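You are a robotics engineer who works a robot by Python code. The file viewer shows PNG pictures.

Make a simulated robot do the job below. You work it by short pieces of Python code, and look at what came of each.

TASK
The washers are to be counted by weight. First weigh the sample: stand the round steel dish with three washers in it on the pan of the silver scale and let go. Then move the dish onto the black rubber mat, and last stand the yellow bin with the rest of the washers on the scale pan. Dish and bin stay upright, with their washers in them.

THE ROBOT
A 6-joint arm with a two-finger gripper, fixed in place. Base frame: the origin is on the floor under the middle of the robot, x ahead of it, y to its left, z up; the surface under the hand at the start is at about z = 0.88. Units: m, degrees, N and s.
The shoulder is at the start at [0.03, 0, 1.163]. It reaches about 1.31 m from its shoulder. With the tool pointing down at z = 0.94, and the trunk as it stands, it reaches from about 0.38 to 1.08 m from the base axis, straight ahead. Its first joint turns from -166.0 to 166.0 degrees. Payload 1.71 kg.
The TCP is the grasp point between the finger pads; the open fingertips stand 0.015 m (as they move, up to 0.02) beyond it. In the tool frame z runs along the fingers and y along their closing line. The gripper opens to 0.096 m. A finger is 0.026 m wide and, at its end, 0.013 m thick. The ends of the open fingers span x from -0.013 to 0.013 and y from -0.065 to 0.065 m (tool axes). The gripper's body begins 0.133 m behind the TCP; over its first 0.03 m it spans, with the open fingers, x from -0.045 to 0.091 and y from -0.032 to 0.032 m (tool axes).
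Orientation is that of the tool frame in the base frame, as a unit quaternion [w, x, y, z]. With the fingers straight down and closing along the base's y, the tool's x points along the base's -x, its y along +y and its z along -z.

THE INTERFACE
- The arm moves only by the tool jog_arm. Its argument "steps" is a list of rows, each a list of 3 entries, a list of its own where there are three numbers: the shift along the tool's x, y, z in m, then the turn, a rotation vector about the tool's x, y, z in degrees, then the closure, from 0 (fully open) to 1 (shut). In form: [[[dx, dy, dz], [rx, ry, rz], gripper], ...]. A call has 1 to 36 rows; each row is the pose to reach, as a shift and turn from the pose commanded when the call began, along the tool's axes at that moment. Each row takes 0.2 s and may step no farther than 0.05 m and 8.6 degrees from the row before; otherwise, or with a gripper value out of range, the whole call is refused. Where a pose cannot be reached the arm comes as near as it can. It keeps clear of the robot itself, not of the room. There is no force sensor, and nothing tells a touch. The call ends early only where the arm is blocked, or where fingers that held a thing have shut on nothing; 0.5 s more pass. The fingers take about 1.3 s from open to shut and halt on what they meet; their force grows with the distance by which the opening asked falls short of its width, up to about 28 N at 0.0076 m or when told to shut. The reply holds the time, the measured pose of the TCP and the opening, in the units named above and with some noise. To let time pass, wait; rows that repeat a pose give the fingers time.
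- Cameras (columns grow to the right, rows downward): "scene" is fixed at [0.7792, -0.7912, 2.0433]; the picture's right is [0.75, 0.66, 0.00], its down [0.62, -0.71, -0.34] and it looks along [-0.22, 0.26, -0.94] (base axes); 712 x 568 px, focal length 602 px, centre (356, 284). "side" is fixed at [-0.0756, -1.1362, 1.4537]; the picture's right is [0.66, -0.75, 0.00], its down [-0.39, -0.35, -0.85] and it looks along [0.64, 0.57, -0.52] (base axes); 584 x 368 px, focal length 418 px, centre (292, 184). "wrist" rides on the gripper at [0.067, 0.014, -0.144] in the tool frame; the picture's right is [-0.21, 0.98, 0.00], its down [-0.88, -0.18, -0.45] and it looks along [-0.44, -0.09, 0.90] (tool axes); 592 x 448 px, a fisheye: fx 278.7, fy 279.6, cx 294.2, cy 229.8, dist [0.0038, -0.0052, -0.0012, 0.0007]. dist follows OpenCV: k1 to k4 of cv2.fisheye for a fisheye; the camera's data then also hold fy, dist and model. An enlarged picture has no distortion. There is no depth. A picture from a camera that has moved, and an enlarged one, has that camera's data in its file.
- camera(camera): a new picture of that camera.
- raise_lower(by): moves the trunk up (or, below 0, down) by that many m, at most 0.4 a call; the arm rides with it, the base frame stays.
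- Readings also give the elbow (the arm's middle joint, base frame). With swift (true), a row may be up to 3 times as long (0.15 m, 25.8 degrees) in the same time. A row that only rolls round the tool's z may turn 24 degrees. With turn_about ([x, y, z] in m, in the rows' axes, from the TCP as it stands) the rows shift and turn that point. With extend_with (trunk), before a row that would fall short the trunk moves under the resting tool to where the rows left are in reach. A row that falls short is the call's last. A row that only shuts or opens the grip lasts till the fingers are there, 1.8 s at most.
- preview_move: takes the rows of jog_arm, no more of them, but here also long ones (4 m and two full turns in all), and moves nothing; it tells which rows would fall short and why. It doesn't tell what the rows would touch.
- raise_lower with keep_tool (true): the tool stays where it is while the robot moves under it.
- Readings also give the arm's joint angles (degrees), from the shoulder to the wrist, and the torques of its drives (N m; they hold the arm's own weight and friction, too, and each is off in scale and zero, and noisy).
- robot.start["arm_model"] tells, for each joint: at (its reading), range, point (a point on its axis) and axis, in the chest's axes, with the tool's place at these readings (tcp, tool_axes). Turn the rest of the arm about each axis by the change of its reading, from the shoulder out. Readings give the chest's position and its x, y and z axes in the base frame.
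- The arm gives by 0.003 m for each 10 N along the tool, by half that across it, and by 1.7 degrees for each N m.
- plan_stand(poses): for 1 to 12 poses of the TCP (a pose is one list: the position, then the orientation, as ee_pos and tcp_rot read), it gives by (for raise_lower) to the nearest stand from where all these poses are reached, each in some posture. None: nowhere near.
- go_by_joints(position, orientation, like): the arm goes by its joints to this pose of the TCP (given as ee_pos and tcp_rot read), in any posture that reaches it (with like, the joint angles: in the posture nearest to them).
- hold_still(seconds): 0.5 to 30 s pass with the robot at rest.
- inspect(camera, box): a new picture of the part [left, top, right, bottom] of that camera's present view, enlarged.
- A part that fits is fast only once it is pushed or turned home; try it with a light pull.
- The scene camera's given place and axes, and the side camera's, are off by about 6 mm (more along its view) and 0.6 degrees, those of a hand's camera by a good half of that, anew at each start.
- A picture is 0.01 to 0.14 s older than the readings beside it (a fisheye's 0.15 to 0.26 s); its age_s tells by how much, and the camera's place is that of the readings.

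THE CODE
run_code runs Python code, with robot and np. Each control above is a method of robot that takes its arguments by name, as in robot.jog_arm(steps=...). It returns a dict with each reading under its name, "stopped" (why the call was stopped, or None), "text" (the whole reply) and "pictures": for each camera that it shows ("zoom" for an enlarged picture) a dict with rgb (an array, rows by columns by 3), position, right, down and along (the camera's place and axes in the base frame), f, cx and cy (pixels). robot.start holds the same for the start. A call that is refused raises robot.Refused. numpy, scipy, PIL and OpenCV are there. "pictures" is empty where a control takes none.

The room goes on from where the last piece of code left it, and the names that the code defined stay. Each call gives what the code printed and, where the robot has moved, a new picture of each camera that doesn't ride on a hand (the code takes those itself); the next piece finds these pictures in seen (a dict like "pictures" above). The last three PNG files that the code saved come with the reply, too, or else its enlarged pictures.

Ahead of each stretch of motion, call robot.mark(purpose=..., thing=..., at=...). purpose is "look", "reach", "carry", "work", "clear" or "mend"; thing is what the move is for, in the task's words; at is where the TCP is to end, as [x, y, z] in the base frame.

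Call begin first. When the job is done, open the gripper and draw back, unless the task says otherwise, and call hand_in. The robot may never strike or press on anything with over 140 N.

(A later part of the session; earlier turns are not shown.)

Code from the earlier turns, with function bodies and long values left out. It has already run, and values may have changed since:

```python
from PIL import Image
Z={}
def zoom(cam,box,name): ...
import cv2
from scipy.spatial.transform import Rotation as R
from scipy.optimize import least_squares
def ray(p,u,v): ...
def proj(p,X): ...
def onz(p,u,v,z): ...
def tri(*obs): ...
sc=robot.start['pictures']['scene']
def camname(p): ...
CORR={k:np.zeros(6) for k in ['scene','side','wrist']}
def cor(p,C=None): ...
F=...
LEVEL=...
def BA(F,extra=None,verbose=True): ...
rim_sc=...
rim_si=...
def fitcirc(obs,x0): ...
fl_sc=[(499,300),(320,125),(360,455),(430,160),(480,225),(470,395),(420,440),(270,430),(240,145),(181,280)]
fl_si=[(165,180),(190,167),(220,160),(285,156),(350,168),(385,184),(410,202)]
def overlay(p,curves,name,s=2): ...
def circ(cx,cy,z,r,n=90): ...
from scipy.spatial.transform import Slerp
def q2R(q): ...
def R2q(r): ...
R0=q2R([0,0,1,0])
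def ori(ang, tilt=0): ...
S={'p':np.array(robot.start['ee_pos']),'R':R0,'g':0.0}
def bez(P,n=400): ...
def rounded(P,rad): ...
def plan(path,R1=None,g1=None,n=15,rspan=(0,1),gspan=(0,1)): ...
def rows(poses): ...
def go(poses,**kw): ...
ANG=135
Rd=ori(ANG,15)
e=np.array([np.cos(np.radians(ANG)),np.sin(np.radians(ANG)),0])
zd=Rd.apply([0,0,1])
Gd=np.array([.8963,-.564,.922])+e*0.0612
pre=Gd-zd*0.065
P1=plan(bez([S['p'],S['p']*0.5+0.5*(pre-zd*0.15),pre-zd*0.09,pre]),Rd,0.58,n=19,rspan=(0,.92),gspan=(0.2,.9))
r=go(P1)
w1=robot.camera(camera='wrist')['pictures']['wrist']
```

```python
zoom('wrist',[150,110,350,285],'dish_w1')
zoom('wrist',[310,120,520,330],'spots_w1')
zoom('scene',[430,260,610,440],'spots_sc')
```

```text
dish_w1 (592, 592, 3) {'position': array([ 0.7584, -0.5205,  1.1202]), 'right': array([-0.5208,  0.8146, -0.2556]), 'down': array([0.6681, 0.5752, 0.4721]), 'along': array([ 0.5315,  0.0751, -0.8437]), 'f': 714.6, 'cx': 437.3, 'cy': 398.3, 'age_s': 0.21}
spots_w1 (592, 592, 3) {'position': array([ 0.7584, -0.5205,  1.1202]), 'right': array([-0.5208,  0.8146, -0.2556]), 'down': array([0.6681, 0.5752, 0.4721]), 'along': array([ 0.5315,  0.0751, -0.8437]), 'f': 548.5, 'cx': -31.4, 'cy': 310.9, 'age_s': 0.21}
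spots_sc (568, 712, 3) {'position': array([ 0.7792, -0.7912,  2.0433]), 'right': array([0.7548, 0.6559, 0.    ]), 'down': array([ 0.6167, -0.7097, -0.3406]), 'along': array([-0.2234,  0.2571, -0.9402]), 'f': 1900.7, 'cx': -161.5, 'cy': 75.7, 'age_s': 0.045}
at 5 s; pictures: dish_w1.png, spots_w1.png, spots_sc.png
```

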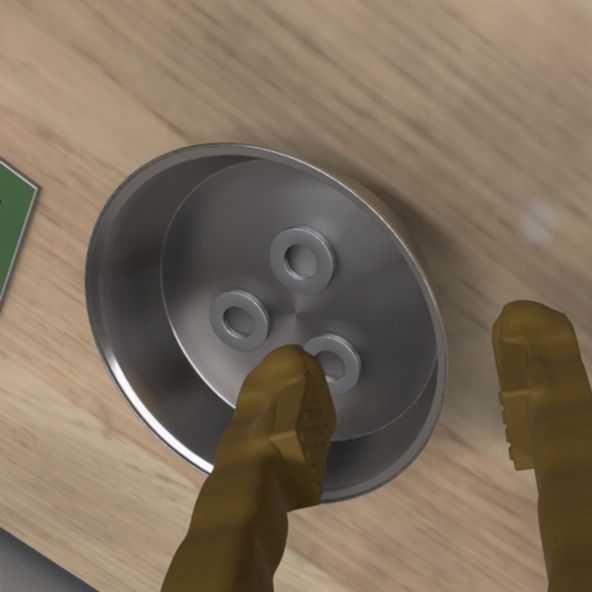

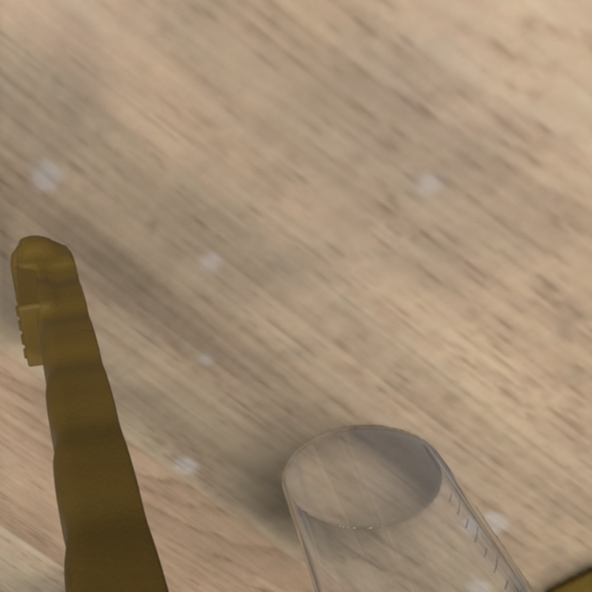

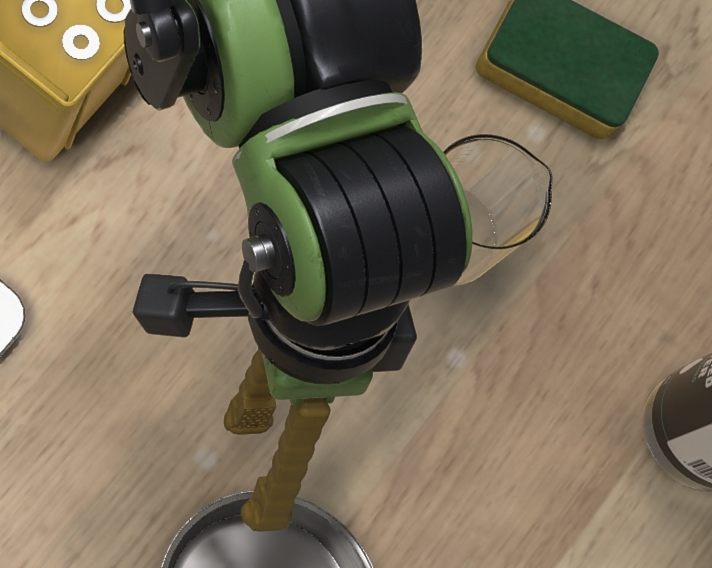

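```python
F['wA'].append((Z['dish_w1'],329,365))
F['wB'].append((Z['dish_w1'],238,321))
F['wC']=[(Z['dish_sc'],280,258),(Z['dish_w1'],301,261)]
F['dc']=[(Z['dish_sc'],339,288),(Z['dish_w1'],296,313)]
F['spot3']+=[(Z['dish_w1'],539,223)]
F['spot5']=[(Z['spots_sc'],456,358),(Z['spots_w1'],186,466),(Z['pre_si'],112,235)]
F['spot6']=[(Z['spots_sc'],213,236),(Z['spots_w1'],429,185)]
F['spot7']=[(Z['spots_sc'],535,132),(Z['spots_w1'],496,522),(Z['bin_w0'],520,552)]
F['card1']=[(sc,464,513),(Z['pre_si'],445,332),(Z['dish_w1'],40,188)]
F['card2']=[(Z['pre_si'],539,271),(w1,261/2,479/2)]
LEVEL[0]+=['spot5','spot6','spot7']
C,X=BA(F)
CORR.update(C)
rim_w1=[(85,285),(100,213),(150,162),(220,143),(300,160),(370,205),(420,270),(448,360),(435,435),(390,483),(335,502),(200,470),(140,415),(100,350)]
print(fitcirc([(Z['dish_sc'],rim_sc),(Z['dish_si'],rim_si),(Z['dish_w1'],rim_w1)],[.9,-.56,.92,.065]))
print('tips',tri((cor(Z['pre_si']),190,226),(cor(Z['dish_w1']),525,303)),tri((cor(Z['pre_si']),264,207),(cor(Z['dish_w1']),290,346)))
print('tcp in side',proj(cor(Z['pre_si']),np.array([r['ee_pos'],r['ee_pos']+0.019*zd])),proj(cor(Z['spots_sc']),np.array([r['ee_pos'],r['ee_pos']+0.019*zd])))
```

```text
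cost 80.38107404835438
scene [ 0.0001 -0.0026 -0.0057] [ 0.5113 -0.2683 -0.4826]
side [ 0.0004  0.0014 -0.0051] [ 0.0183 -0.1433  0.26  ]
wrist [ 0.0053 -0.0021  0.    ] [ 0.0107  0.6355 -0.2985]
binA [ 0.4865 -0.4244  1.0058] [0.0019 0.0018 0.0033] [1.8, 0.8, 0.1, 1.3]
binB [ 0.6338 -0.4239  1.0053] [0.0017 0.0017 0.0033] [0.6, 0.8]
binC [ 0.4873 -0.1946  1.0059] [0.0018 0.0017 0.0034] [1.4, 0.8, 0.6]
binD [ 0.6316 -0.1947  1.006 ] [0.0016 0.0015 0.0034] [1.9, 1.0, 2.0]
T [ 0.4934 -0.6446  0.9011] [0.0022 0.0023 0.0034] [0.5, 0.4, 0.7]
disp1 [ 0.4813 -0.5599  0.8991] [0.0021 0.0022 0.0034] [0.8, 0.4, 0.5]
disp2 [ 0.5045 -0.5597  0.8993] [0.0021 0.0022 0.0034] [1.3, 2.5, 2.3]
disp3 [ 0.505  -0.6195  0.8992] [0.0021 0.0022 0.0034] [0.7, 0.4, 0.8]
disp4 [ 0.4815 -0.62    0.8991] [0.0022 0.0023 0.0033] [0.7, 1.0, 1.3]
mat1 [ 0.4621 -0.7338  0.881 ] [0.0024 0.0027 0.0035] [0.6, 0.4, 0.4]
mat2 [ 0.73   -0.7283  0.881 ] [0.0022 0.0025 0.0036] [0.5, 0.5, 0.3]
mat3 [ 0.4692 -1.0717  0.8808] [0.0031 0.0036 0.0035] [0.3, 0.4, 0.6]
spot1 [ 0.4779 -0.6998  0.8809] [0.0024 0.0026 0.0035] [1.6, 2.6, 1.1]
spot2 [ 0.5963 -0.4641  0.8805] [0.0022 0.0023 0.0036] [1.4, 1.6]
spot3 [ 0.8223 -0.5039  0.8806] [0.0018 0.0017 0.0036] [2.4, 2.1, 0.7]
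spot4 [0.6137 0.0752 0.8807] [0.0023 0.0026 0.0036] [0.3, 0.3]
bolt [0.5338 0.2036 0.9016] [0.002  0.0041 0.0054] [0.3, 0.2]
tin [0.5275 0.0514 0.9144] [0.0019 0.0027 0.0047] [0.4, 0.5, 0.7]
wA [ 0.9069 -0.535   0.897 ] [0.0019 0.0017 0.0037] [0.7, 0.4, 0.5]
wB [ 0.9144 -0.572   0.8971] [0.002  0.0017 0.0036] [0.4, 0.5, 0.3]
w1 [ 0.5587 -0.3098  0.8885] [0.0019 0.0018 0.0039] [0.2, 0.2]
w2 [ 0.5242 -0.2746  0.8885] [0.0019 0.0018 0.004 ] [0.0, 0.0]
w3 [ 0.594  -0.3444  0.8869] [0.0018 0.0018 0.0038] [0.1, 0.1]
knob [ 0.7094 -0.2494  0.9425] [0.0016 0.0015 0.0037] [0.2, 0.2]
brush [0.8163 0.1275 0.8899] [0.0025 0.0029 0.0046] [1.2, 0.8, 0.4]
wC [ 0.8778 -0.5626  0.8975] [0.0019 0.0017 0.0039] [0.4, 0.2]
dc [ 0.8995 -0.5559  0.8926] [0.002  0.0017 0.0039] [1.0, 0.4]
spot5 [ 0.9009 -0.3516  0.8808] [0.0019 0.0017 0.0036] [0.8, 0.6, 0.1]
spot6 [ 0.7396 -0.3889  0.8807] [0.0017 0.0019 0.0036] [1.1, 0.4]
spot7 [ 0.8265 -0.231   0.8806] [0.0018 0.0022 0.0036] [66.5, 2.6, 3.4]
card1 [ 0.9285 -0.6672  0.8819] [0.0021 0.0021 0.0036] [0.8, 0.5, 0.6]
card2 [ 1.0787 -0.6727  0.8817] [0.0033 0.0022 0.0039] [0.5, 0.9]
(array([ 0.8997, -0.5558,  0.9211,  0.0649]), np.float64(0.001407612480317122))
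tips (array([ 0.8151, -0.4991,  0.9623]), array([0.001, 0.001])) (array([ 0.8541, -0.5388,  0.9764]), array([0., 0.]))
tcp in side [[223.3169 192.5459]
 [228.2408 214.2305]] [[261.7208 458.4575]
 [256.1862 472.4315]]
at 5 s; pictures: none, as the robot has not moved
```

```python
F['spot7']=F['spot7'][1:]
C,X=BA(F,verbose=False);CORR.update(C)
dfit,_=fitcirc([(Z['dish_sc'],rim_sc),(Z['dish_si'],rim_si),(Z['dish_w1'],rim_w1)],[.9,-.56,.92,.065])
print(dfit,{k:X[k] for k in ['dc','spot3','disp1','mat1','binA','binB','binC','binD','T']})
Gd=np.array([dfit[0],dfit[1],dfit[2]-0.004])+e*0.0617
print(Gd)
robot.mark(purpose='reach',thing='round steel dish',at=Gd.tolist())
P=plan(bez([S['p'],Gd-zd*0.04,Gd]),n=7)
r=go(P+[(Gd,Rd,1.0)])
zoom('side',[320,95,410,170],'g_si')
zoom('wrist',[100,100,370,330],'g_w')
```

```text
[ 0.8996 -0.5553  0.9214  0.0648] {'dc': array([ 0.8994, -0.5555,  0.8929]), 'spot3': array([ 0.8222, -0.5036,  0.8812]), 'disp1': array([ 0.4816, -0.5595,  0.8995]), 'mat1': array([ 0.4624, -0.7333,  0.8815]), 'binA': array([ 0.4868, -0.4241,  1.006 ]), 'binB': array([ 0.6338, -0.4236,  1.0055]), 'binC': array([ 0.4875, -0.1946,  1.006 ]), 'binD': array([ 0.6316, -0.1947,  1.0062]), 'T': array([ 0.4938, -0.6441,  0.9016])}
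[ 0.8559 -0.5117  0.9174]
time_s: 7.7
ee_pos: [0.8558, -0.5124, 0.9172]
tcp_rot: [0.048, -0.378, 0.916, -0.123]
grip_width: 0.0028
joint angles: [31.4, 56.4, 0.0, 125.1, -3.3, 74.6, -75.7]
joint torques: [-1.12, -32.25, -0.75, -16.36, 0.21, 0.12, 0.0]
elbow: [0.3843, -0.2199, 1.4389]
joints allow a turn about the tool's z of: [240.0, -90.0]
trunk travel left (down, up): [-0.33, 0.06]
chest position: [0.0187, -0.0009, 1.1614]
chest axes: [[0.9999, -0.0002, -0.0159], [0.0002, 1.0, 0.0001], [0.0159, -0.0001, 0.9999]]
stopped None err [-0.0001 -0.0007 -0.0002] [-0.3294  0.0806 -0.1898] []
g_si (368, 584, 3) {'position': array([-0.0756, -1.1362,  1.4537]), 'right': array([ 0.6632, -0.7484,  0.    ]), 'down': array([-0.3902, -0.3458, -0.8533]), 'along': array([ 0.6386,  0.5659, -0.5214]), 'f': 2049.0, 'cx': -66.2, 'cy': 436.7, 'age_s': 0.025}
g_w (592, 592, 3) {'position': array([ 0.7725, -0.5249,  1.0525]), 'right': array([-0.52  ,  0.8154, -0.2543]), 'down': array([0.6663, 0.5735, 0.4767]), 'along': array([ 0.5345,  0.0784, -0.8415]), 'f': 483.2, 'cx': 446.1, 'cy': 334.4, 'age_s': 0.208}
at 8 s; pictures: scene, side, g_si.png, g_w.png
```

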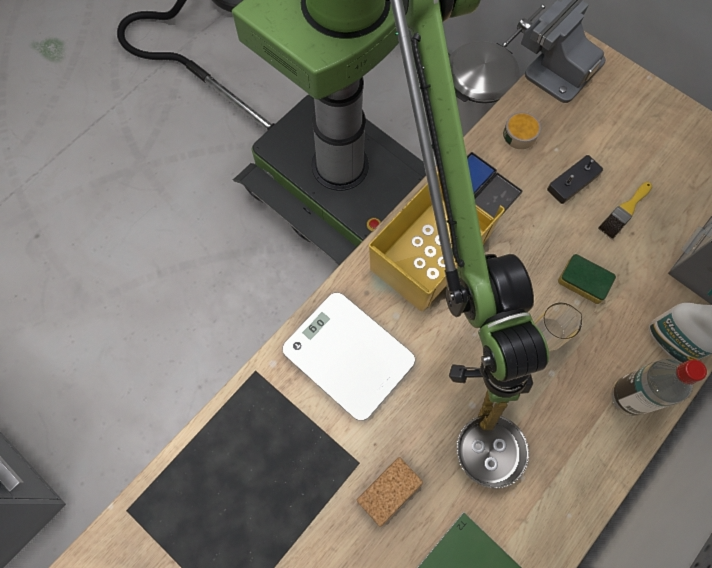

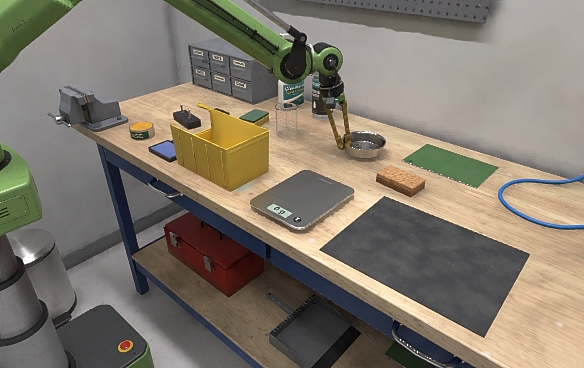

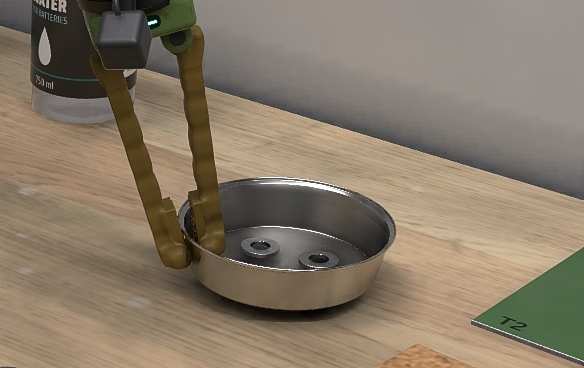

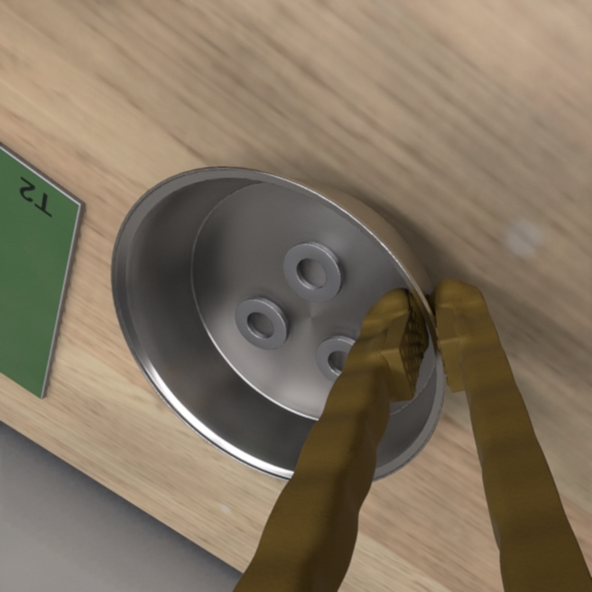

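```python
sp=np.array([onz(cor(Z['scale_sc']),u,v,0.8995) for u,v in [(200,143),(240,403),(510,426),(460,166)]]);print(sp)
pan=np.array([0.598,(sp[1,1]+sp[3,1])/2])
Gs=np.array([pan[0],pan[1],Gd[2]+0.0183])+e*0.060
print(pan,Gs)
robot.mark(purpose='carry',thing='round steel dish',at=Gs.tolist())
up=np.array([0,0,1.])
P=plan(rounded([Gd,Gd+up*0.085,[Gs[0],Gs[1],Gd[2]+0.085],Gs+up*0.025],0.06),n=20)
r=go(P)
zoom('side',[245,130,365,235],'c_si')
zoom('wrist',[100,100,370,330],'c_w')
zoom('scene',[280,280,430,430],'c_sc')
```

```text
[[ 0.4711 -0.5871  0.8995]
 [ 0.5802 -0.6741  0.8995]
 [ 0.6899 -0.5924  0.8995]
 [ 0.5818 -0.5059  0.8995]]
[ 0.598 -0.59 ] [ 0.5556 -0.5475  0.9357]
time_s: 10.0
ee_pos: [0.7575, -0.5251, 1.0026]
tcp_rot: [0.05, -0.379, 0.916, -0.121]
grip_width: 0.0
joint angles: [35.8, 43.4, 0.0, 125.8, -2.0, 74.4, -80.4]
joint torques: [0.22, -27.82, -0.79, -17.42, 0.03, -0.4, 0.01]
elbow: [0.3066, -0.2002, 1.5234]
joints allow a turn about the tool's z of: [250.0, -90.0]
trunk travel left (down, up): [-0.33, 0.06]
chest position: [0.019, -0.0003, 1.1627]
chest axes: [[0.9999, 0.0003, -0.0162], [-0.0003, 1.0, 0.0001], [0.0162, -0.0001, 0.9999]]
stopped in row 10: the held thing left the tool; the commanded pose is now the measured one
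stopped stopped in row 10: the held thing left the tool; the commanded pose is now the measured one err [0.2019 0.0224 0.0419] [-0.0381 -0.0286 -0.0457] []
c_si (368, 584, 3) {'position': array([-0.0756, -1.1362,  1.4537]), 'right': array([ 0.6632, -0.7484,  0.    ]), 'down': array([-0.3902, -0.3458, -0.8533]), 'along': array([ 0.6386,  0.5659, -0.5214]), 'f': 1463.6, 'cx': 246.4, 'cy': 189.3, 'age_s': 0.015}
c_w (592, 592, 3) {'position': array([ 0.6763, -0.5361,  1.1373]), 'right': array([-0.5218,  0.8139, -0.2557]), 'down': array([0.6641, 0.5757, 0.477 ]), 'along': array([ 0.5355,  0.0791, -0.8408]), 'f': 483.2, 'cx': 446.1, 'cy': 334.4, 'age_s': 0.198}
c_sc (568, 712, 3) {'position': array([ 0.7792, -0.7912,  2.0433]), 'right': array([0.7548, 0.6559, 0.    ]), 'down': array([ 0.6167, -0.7097, -0.3406]), 'along': array([-0.2234,  0.2571, -0.9402]), 'f': 2280.8, 'cx': 359.8, 'cy': 15.1, 'age_s': 0.033}
at 10 s; pictures: scene, side, c_si.png, c_w.png, c_sc.png
```

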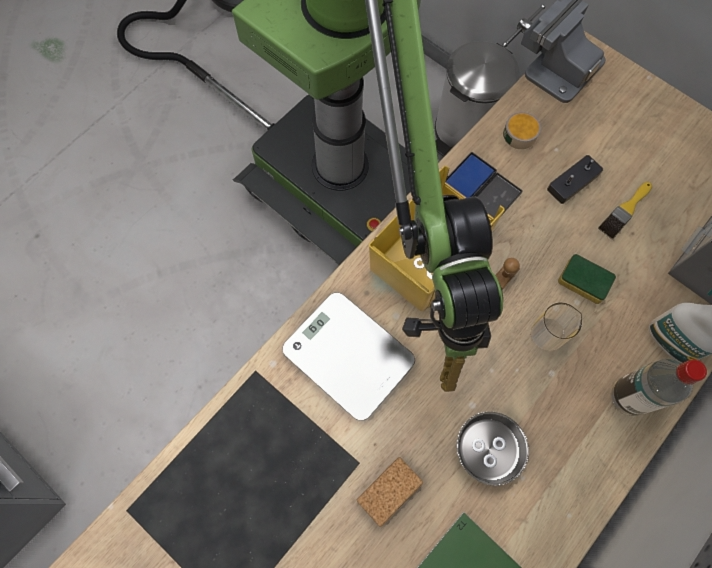

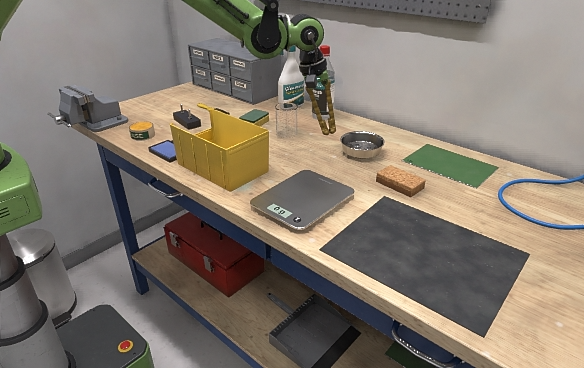

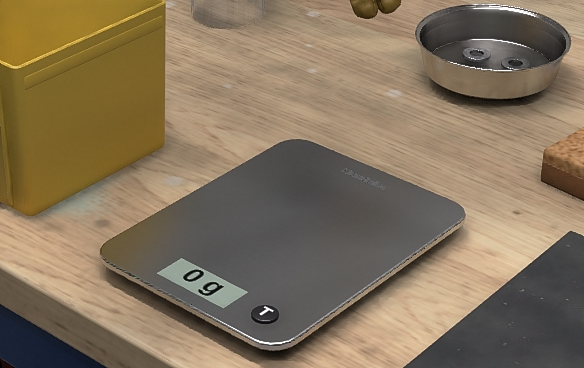

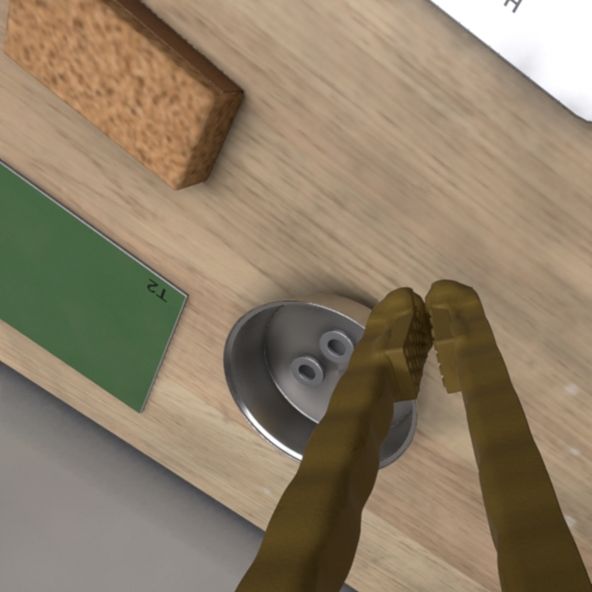

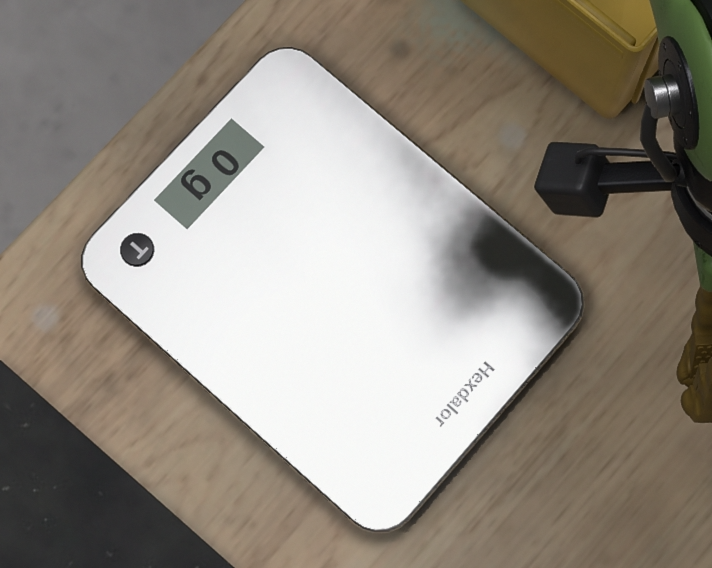

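```python
S.update(p=np.array(r['ee_pos']),R=q2R(r['tcp_rot']),g=1.0)
zoom('scene',[440,400,545,505],'dish_sc2')
zoom('side',[305,100,395,165],'f_si2')
zoom('wrist',[255,180,335,270],'f_w2')
```

```text
dish_sc2 (568, 712, 3) {'position': array([ 0.7792, -0.7912,  2.0433]), 'right': array([0.7548, 0.6559, 0.    ]), 'down': array([ 0.6167, -0.7097, -0.3406]), 'along': array([-0.2234,  0.2571, -0.9402]), 'f': 3258.3, 'cx': -382.4, 'cy': -627.5, 'age_s': 0.033}
f_si2 (368, 584, 3) {'position': array([-0.0756, -1.1362,  1.4537]), 'right': array([ 0.6632, -0.7484,  0.    ]), 'down': array([-0.3902, -0.3458, -0.8533]), 'along': array([ 0.6386,  0.5659, -0.5214]), 'f': 2364.3, 'cx': -36.4, 'cy': 475.6, 'age_s': 0.015}
f_w2 (592, 592, 3) {'position': array([ 0.6763, -0.5361,  1.1373]), 'right': array([-0.5218,  0.8139, -0.2557]), 'down': array([0.6641, 0.5757, 0.477 ]), 'along': array([ 0.5355,  0.0791, -0.8408]), 'f': 1808.9, 'cx': 290.4, 'cy': 327.9, 'age_s': 0.198}
at 10 s; pictures: dish_sc2.png, f_si2.png, f_w2.png
```

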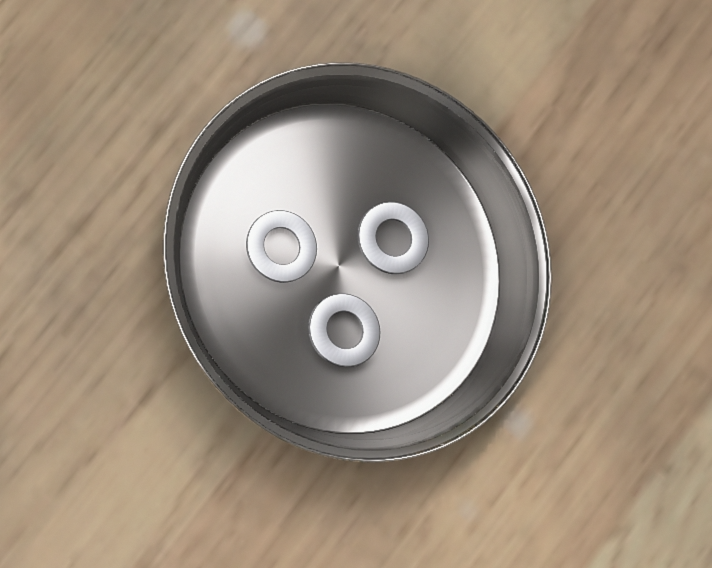

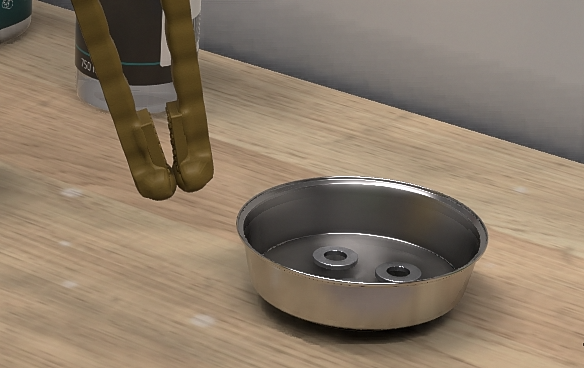

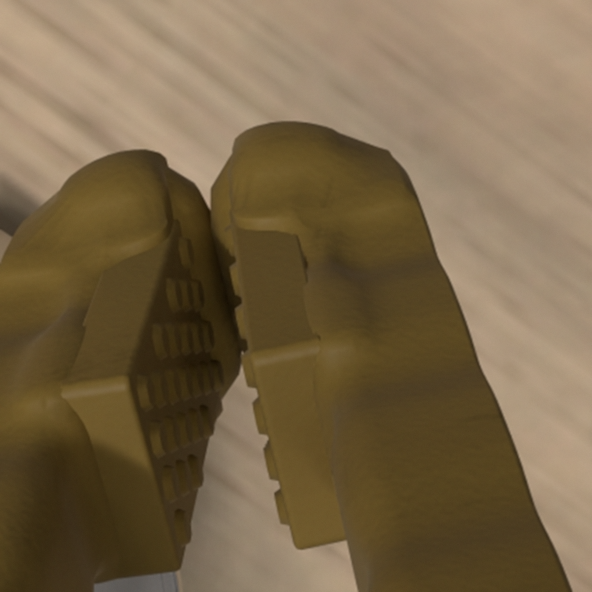

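```python
pT=S['p'];RT=S['R']
def tool_on_plane(p,u,v,x,pT,RT):
    o,d=ray(cor(p),u,v);o=RT.inv().apply(o-pT);d=RT.inv().apply(d);return o+d*(x-o[0])/d[0]
print('side view, tool coords')
for n,(u,v),x in [('meet',(176,170),0.008),('tipL',(157,200),0.008),('tipR',(193,192),0.008),('padtopL front',(153,123),0.01),('padtopR front',(171,117),0.01),('padtopL back',(148,109),-0.01),('padtopR back',(166,103),-0.01)]:
    print(n,tool_on_plane(Z['f_si2'],u,v,x,pT,RT))
print('wrist view')
for n,(u,v),x in [('padtopL front',(130,377),0.01),('padtopR front',(250,352),0.01),('padtopL back',(178,570),-0.01),('padtopR back',(298,549),-0.01),('padbotL',(172,228),0.01),('padbotR',(236,228),0.01)]:
    print(n,tool_on_plane(Z['f_w2'],u,v,x,pT,RT))
def fitrim(obs,x0,rad=0.0648):
    def res(x):
        n=np.array([x[3],x[4],1.]);n/=np.linalg.norm(n);r=[]
        a=np.cross(n,[0,1,0]);a/=np.linalg.norm(a);b=np.cross(n,a);t=np.linspace(0,2*np.pi,1441)[:,None]
        Cc=x[:3]+rad*(a*np.cos(t)+b*np.sin(t))
        for p,pts in obs:
            U=proj(cor(p),Cc)
            for q in pts:
                i=np.argmin(np.linalg.norm(U[:-1]-q,axis=1));tt=U[i+1]-U[i];tt/=np.linalg.norm(tt);dd=q-U[i]
                r.append(tt[0]*dd[1]-tt[1]*dd[0])
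        return np.array(r)
    s=least_squares(res,np.r_[x0,0,0],x_scale=[.01,.01,.01,.1,.1]);return s.x[:3],np.degrees(np.arctan(s.x[3:])),np.abs(s.fun).max()
gw=[(111,275),(125,218),(165,181),(225,166),(290,177),(360,220),(415,285),(444,375),(435,430),(385,477),(280,480),(200,435),(135,355)]
gs=[(288,178),(240,183),(340,186),(380,204),(397,230),(375,255),(340,266),(300,270),(250,265),(210,251),(178,216)]
print('gripped',fitrim([(Z['g_w'],gw),(Z['g_si'],gs)],[.9,-.555,.921]))
print('before',fitrim([(Z['dish_w1'],rim_w1),(Z['dish_si'],rim_si)],[.9,-.555,.921]))
print('now',onz(cor(Z['dish_sc2']),338,266,0.8929),[onz(cor(Z['dish_sc2']),u,v,0.8973) for u,v in [(282,246),(394,237),(345,329)]])
Image.fromarray(Z['g_w']['rgb'][230:430,330:530]).resize((900,900),Image.LANCZOS).save('a.png')
Image.fromarray(Z['g_si']['rgb'][160:310,130:290]).resize((960,900),Image.LANCZOS).save('b.png')
```

```text
side view, tool coords
meet [ 0.008  -0.0009  0.0058]
tipL [0.008  0.0111 0.0182]
tipR [ 0.008  -0.0062  0.0192]
padtopL front [ 0.01    0.0042 -0.0215]
padtopR front [ 0.01   -0.0045 -0.022 ]
padtopL back [-0.01    0.0043 -0.0201]
padtopR back [-0.01   -0.0045 -0.0206]
wrist view
padtopL front [ 0.01   -0.0031 -0.0308]
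padtopR front [ 0.01    0.0054 -0.0303]
padtopL back [-0.01   -0.0045 -0.025 ]
padtopR back [-0.01    0.0049 -0.025 ]
padbotL [ 0.01   -0.0015 -0.0055]
padbotR [ 0.01    0.0039 -0.008 ]
gripped (array([ 0.8986, -0.5533,  0.9217]), array([0.1645, 0.1395]), np.float64(3.001472188259011))
before (array([ 0.9002, -0.5554,  0.9213]), array([-0.0497, -0.115 ]), np.float64(3.08369108565053))
now [ 0.8946 -0.5501  0.8929] [array([ 0.8757, -0.5584,  0.8973]), array([ 0.9027, -0.5306,  0.8973]), array([ 0.9085, -0.566 ,  0.8973])]
at 10 s; pictures: a.png, b.png
```

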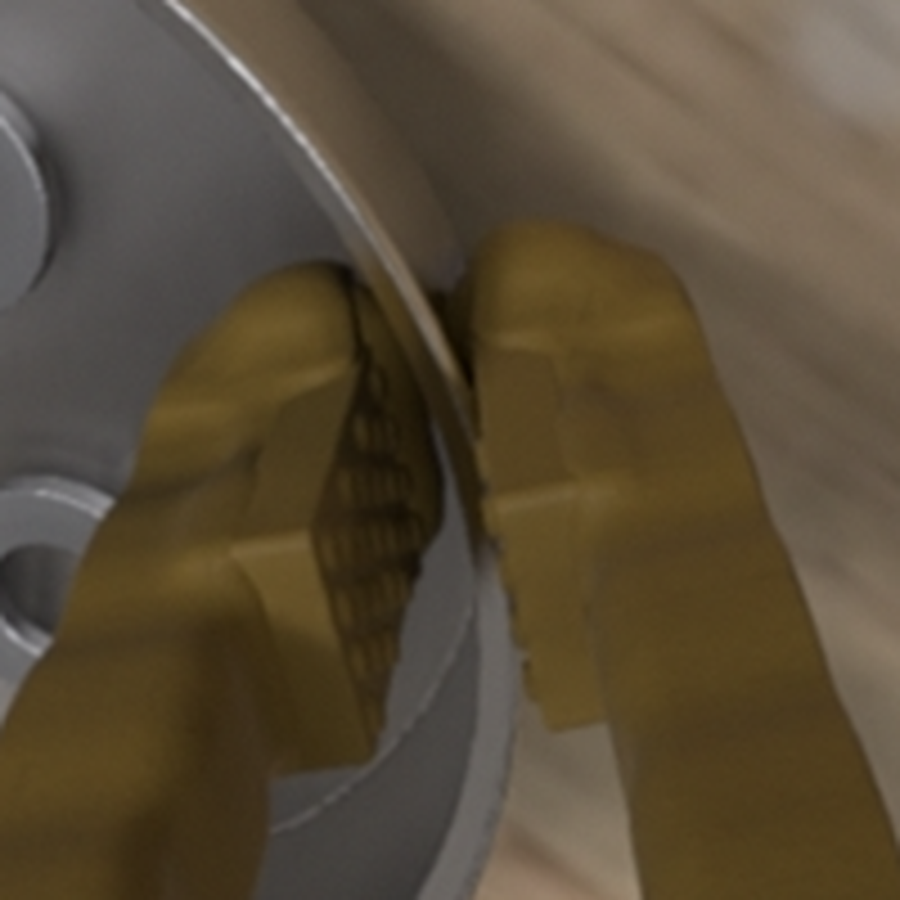

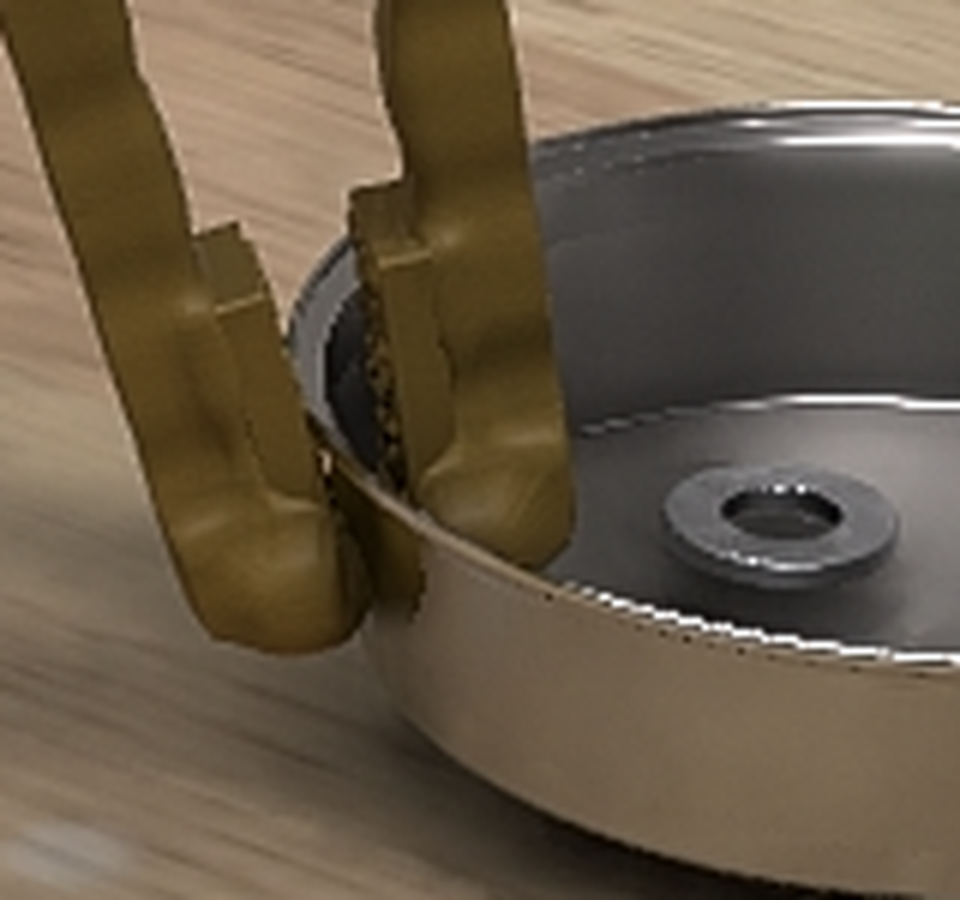

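```python
def go(poses,**kw):
    r=robot.jog_arm(steps=rows(poses),**kw)
    p,Rr,g=poses[-1]; S.update(p=np.array(p),R=Rr,g=g)
    if r['stopped']: S.update(p=np.array(r['ee_pos']),R=q2R(r['tcp_rot']))
    print({k:r[k] for k in ['time_s','ee_pos','grip_width','joint angles','joint torques','stopped']}); print('err',np.array(r['ee_pos'])-p,(q2R(r['tcp_rot'])*Rr.inv()).as_rotvec(degrees=True))
    return r
Rd=ori(ANG,20); zd=Rd.apply([0,0,1])
Gd=np.array([.8952,-.550,.9103])+e*0.0582
robot.mark(purpose='mend',thing='round steel dish',at=Gd.tolist())
P=plan(rounded([S['p'],Gd-zd*0.08,Gd],0.04),Rd,0.74,n=14,rspan=(0,.6),gspan=(0,.1))
r=go(P+[(Gd,Rd,1.0)])
zoom('side',[320,110,400,170],'g_si2')
zoom('wrist',[100,100,370,330],'g_w2')
```

```text
{'time_s': 13.9, 'ee_pos': [0.8544, -0.5081, 0.9098], 'grip_width': 0.0029, 'joint angles': [30.9, 55.2, 0.0, 128.6, -4.8, 70.1, -74.7], 'joint torques': [-0.4, -30.79, -0.87, -16.78, 0.09, -0.67, 0.01], 'stopped': None}
err [ 0.0004  0.0007 -0.0005] [ 0.2262  0.2308 -0.2531]
g_si2 (368, 584, 3) {'position': array([-0.0756, -1.1362,  1.4537]), 'right': array([ 0.6632, -0.7484,  0.    ]), 'down': array([-0.3902, -0.3458, -0.8533]), 'along': array([ 0.6386,  0.5659, -0.5214]), 'f': 2561.3, 'cx': -125.1, 'cy': 453.9, 'age_s': 0.035}
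g_w2 (592, 592, 3) {'position': array([ 0.7634, -0.5124,  1.0395]), 'right': array([-0.5017,  0.7994, -0.3306]), 'down': array([0.6414, 0.6003, 0.4777]), 'along': array([ 0.5803,  0.0276, -0.8139]), 'f': 483.2, 'cx': 446.1, 'cy': 334.4, 'age_s': 0.184}
at 14 s; pictures: scene, side, g_si2.png, g_w2.png
```

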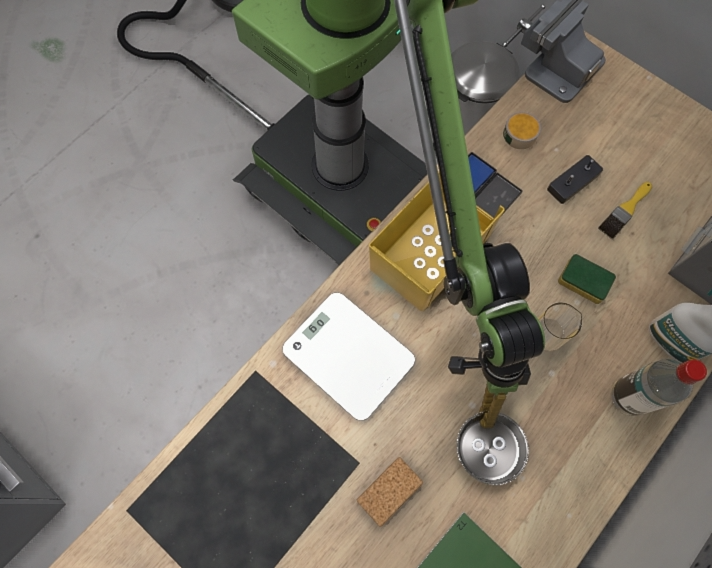

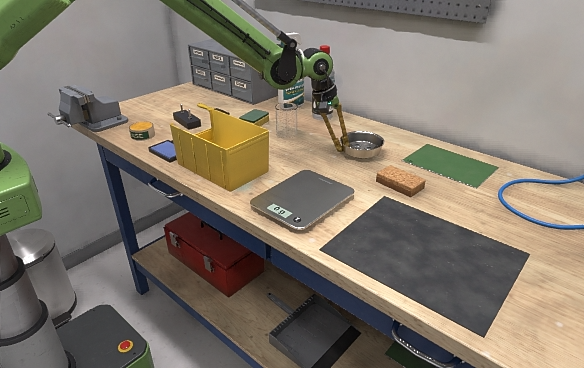

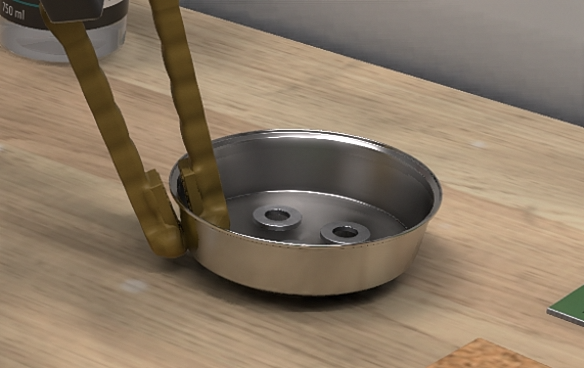

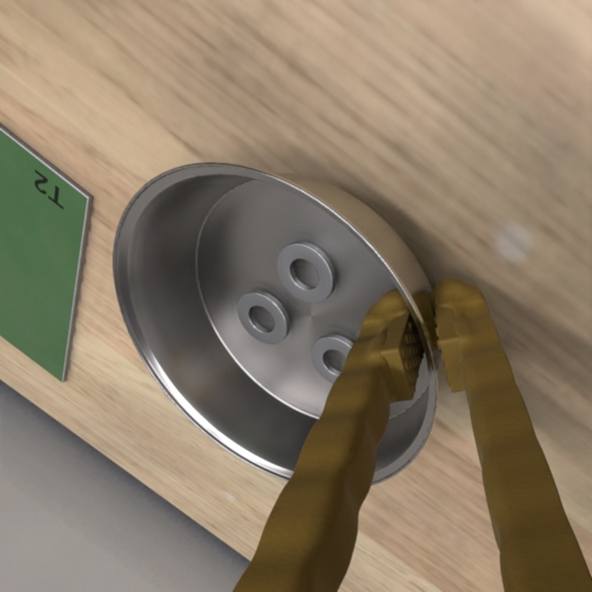

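```python
Gs=np.array([pan[0],pan[1],Gd[2]+0.0183])+e*0.0582
robot.mark(purpose='carry',thing='round steel dish',at=Gs.tolist())
r=go(plan(bez([Gd,Gd+up*0.015]),n=5))
zoom('side',[320,110,400,170],'l_si2')
zoom('wrist',[100,100,370,330],'l_w2')
```

```text
{'time_s': 15.4, 'ee_pos': [0.8547, -0.5075, 0.9247], 'grip_width': 0.0029, 'joint angles': [30.9, 54.1, 0.0, 127.7, -5.0, 69.7, -74.7], 'joint torques': [-0.49, -31.64, -0.75, -18.44, -0.06, -0.94, 0.0], 'stopped': None}
err [ 0.0007  0.0013 -0.0006] [-0.2704 -0.097  -0.2296]
l_si2 (368, 584, 3) {'position': array([-0.0756, -1.1362,  1.4537]), 'right': array([ 0.6632, -0.7484,  0.    ]), 'down': array([-0.3902, -0.3458, -0.8533]), 'along': array([ 0.6386,  0.5659, -0.5214]), 'f': 2561.3, 'cx': -125.1, 'cy': 453.9, 'age_s': 0.02}
l_w2 (592, 592, 3) {'position': array([ 0.763 , -0.5113,  1.0543]), 'right': array([-0.5004,  0.797 , -0.3382]), 'down': array([0.6383, 0.6035, 0.478 ]), 'along': array([ 0.585 ,  0.0233, -0.8107]), 'f': 483.2, 'cx': 446.1, 'cy': 334.4, 'age_s': 0.203}
at 15 s; pictures: scene, side, l_si2.png, l_w2.png
```

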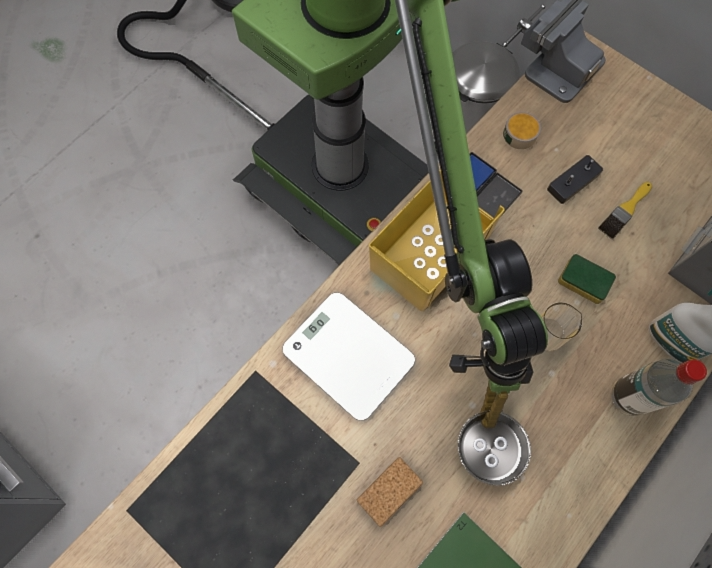

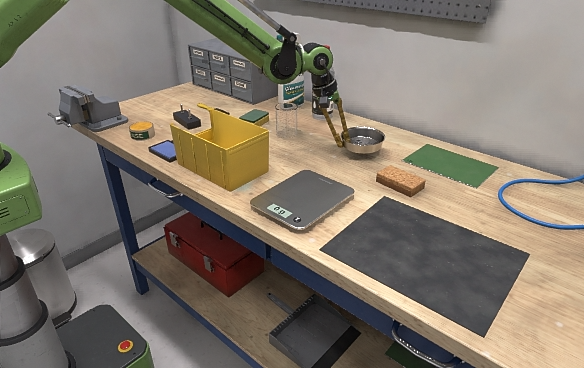

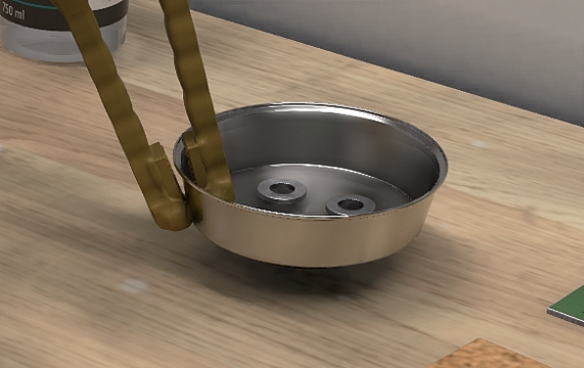

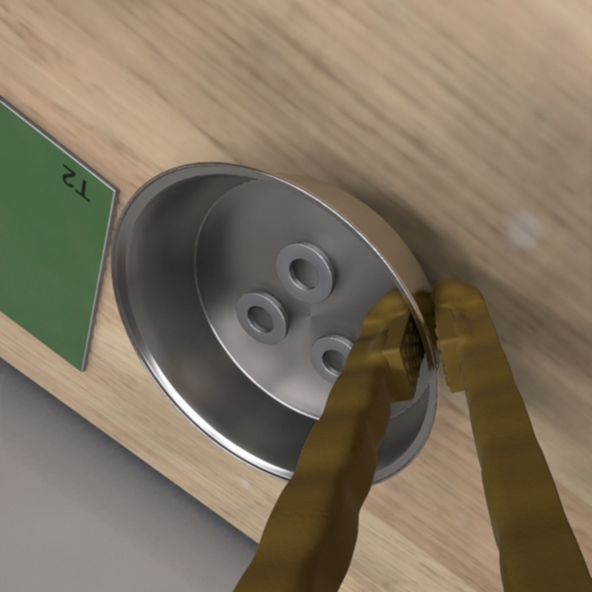

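```python
h=Gd[2]+0.055
P=plan(rounded([S['p'],[Gd[0],Gd[1],h],[Gs[0],Gs[1],h],Gs],0.035),n=21)
r=go(P)
zoom('side',[245,140,365,235],'c_si')
zoom('wrist',[100,60,400,330],'c_w')
zoom('scene',[280,280,430,430],'c_sc')
```

```text
{'time_s': 19.9, 'ee_pos': [0.5588, -0.5461, 0.9278], 'grip_width': 0.0029, 'joint angles': [47.2, 37.9, 0.0, 146.5, 1.2, 69.4, -92.2], 'joint torques': [1.24, -22.15, -1.2, -12.33, -0.09, -0.82, 0.0], 'stopped': None}
err [ 0.002   0.0027 -0.0008] [-0.1127  0.112  -0.1285]
c_si (368, 584, 3) {'position': array([-0.0756, -1.1362,  1.4537]), 'right': array([ 0.6632, -0.7484,  0.    ]), 'down': array([-0.3902, -0.3458, -0.8533]), 'along': array([ 0.6386,  0.5659, -0.5214]), 'f': 1617.7, 'cx': 241.6, 'cy': 170.4, 'age_s': 0.044}
c_w (592, 592, 3) {'position': array([ 0.4663, -0.55  ,  1.0576]), 'right': array([-0.5018,  0.7965, -0.3372]), 'down': array([0.6374, 0.604 , 0.4785]), 'along': array([ 0.5848,  0.0253, -0.8108]), 'f': 404.9, 'cx': 405.1, 'cy': 380.2, 'age_s': 0.193}
c_sc (568, 712, 3) {'position': array([ 0.7792, -0.7912,  2.0433]), 'right': array([0.7548, 0.6559, 0.    ]), 'down': array([ 0.6167, -0.7097, -0.3406]), 'along': array([-0.2234,  0.2571, -0.9402]), 'f': 2280.8, 'cx': 359.8, 'cy': 15.1, 'age_s': 0.028}
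at 20 s; pictures: scene, side, c_si.png, c_w.png, c_sc.png
```

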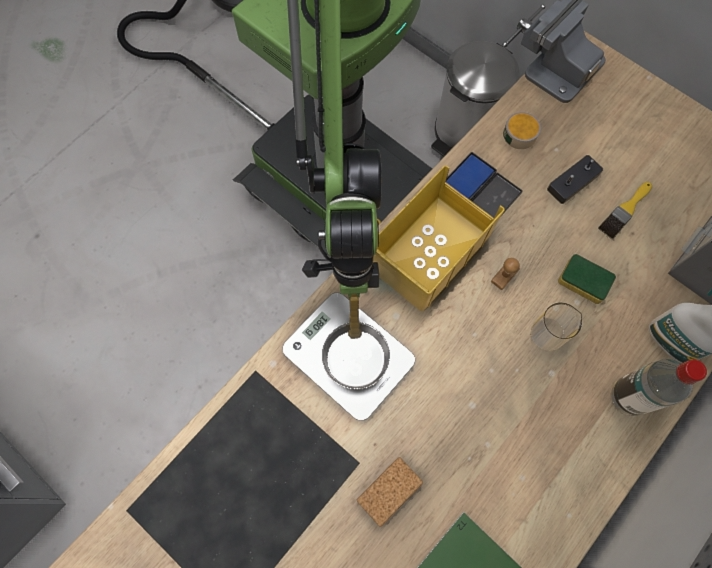

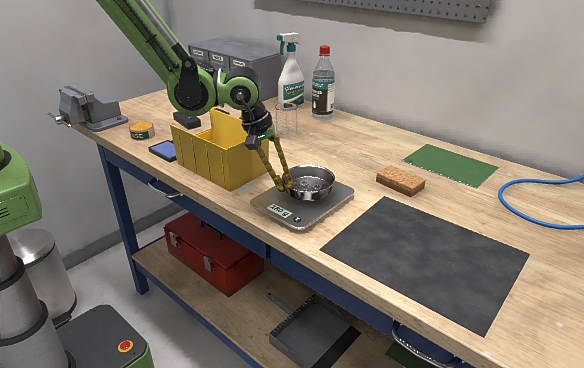

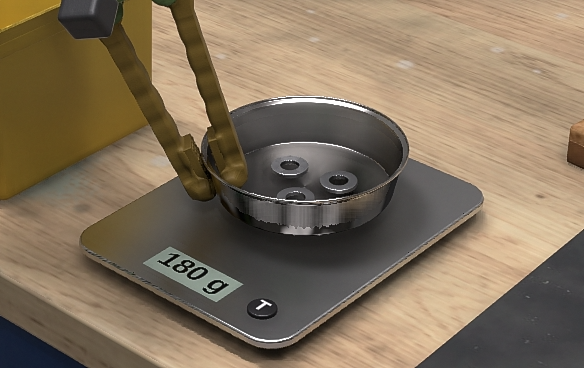

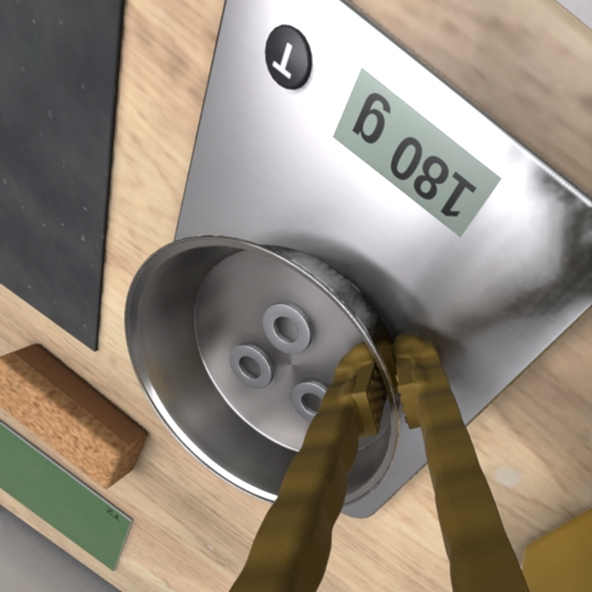

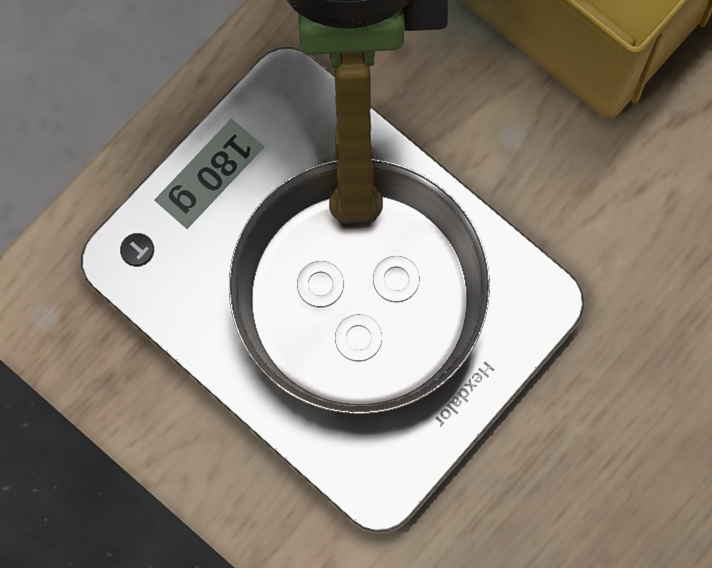

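```python
back=Gs-zd*0.05
robot.mark(purpose='clear',thing='round steel dish',at=back.tolist())
P=[(Gs,Rd,0.74)]+[(p,q,0.74) for p,q,g in plan(bez([Gs,back]),n=5)]
r=go(P)
zoom('side',[245,140,365,235],'w_si_a')
robot.hold_still(seconds=1.5)
zoom('side',[245,140,365,235],'w_si')
zoom('scene',[280,280,430,430],'w_sc')
```

```text
{'time_s': 22.0, 'ee_pos': [0.5443, -0.5368, 0.9743], 'grip_width': 0.025, 'joint angles': [47.4, 32.1, 0.0, 142.7, 1.3, 69.4, -92.3], 'joint torques': [-0.21, -20.7, -0.73, -13.34, 0.17, -0.66, 0.05], 'stopped': None}
err [-0.0005 -0.0001 -0.0013] [-0.1127  0.112  -0.1285]
w_si_a (368, 584, 3) {'position': array([-0.0756, -1.1362,  1.4537]), 'right': array([ 0.6632, -0.7484,  0.    ]), 'down': array([-0.3902, -0.3458, -0.8533]), 'along': array([ 0.6386,  0.5659, -0.5214]), 'f': 1617.7, 'cx': 241.6, 'cy': 170.4, 'age_s': 0.014}
w_si (368, 584, 3) {'position': array([-0.0756, -1.1362,  1.4537]), 'right': array([ 0.6632, -0.7484,  0.    ]), 'down': array([-0.3902, -0.3458, -0.8533]), 'along': array([ 0.6386,  0.5659, -0.5214]), 'f': 1617.7, 'cx': 241.6, 'cy': 170.4, 'age_s': 0.016}
w_sc (568, 712, 3) {'position': array([ 0.7792, -0.7912,  2.0433]), 'right': array([0.7548, 0.6559, 0.    ]), 'down': array([ 0.6167, -0.7097, -0.3406]), 'along': array([-0.2234,  0.2571, -0.9402]), 'f': 2280.8, 'cx': 359.8, 'cy': 15.1, 'age_s': 0.034}
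at 24 s; pictures: scene, side, w_si_a.png, w_si.png, w_sc.png
```

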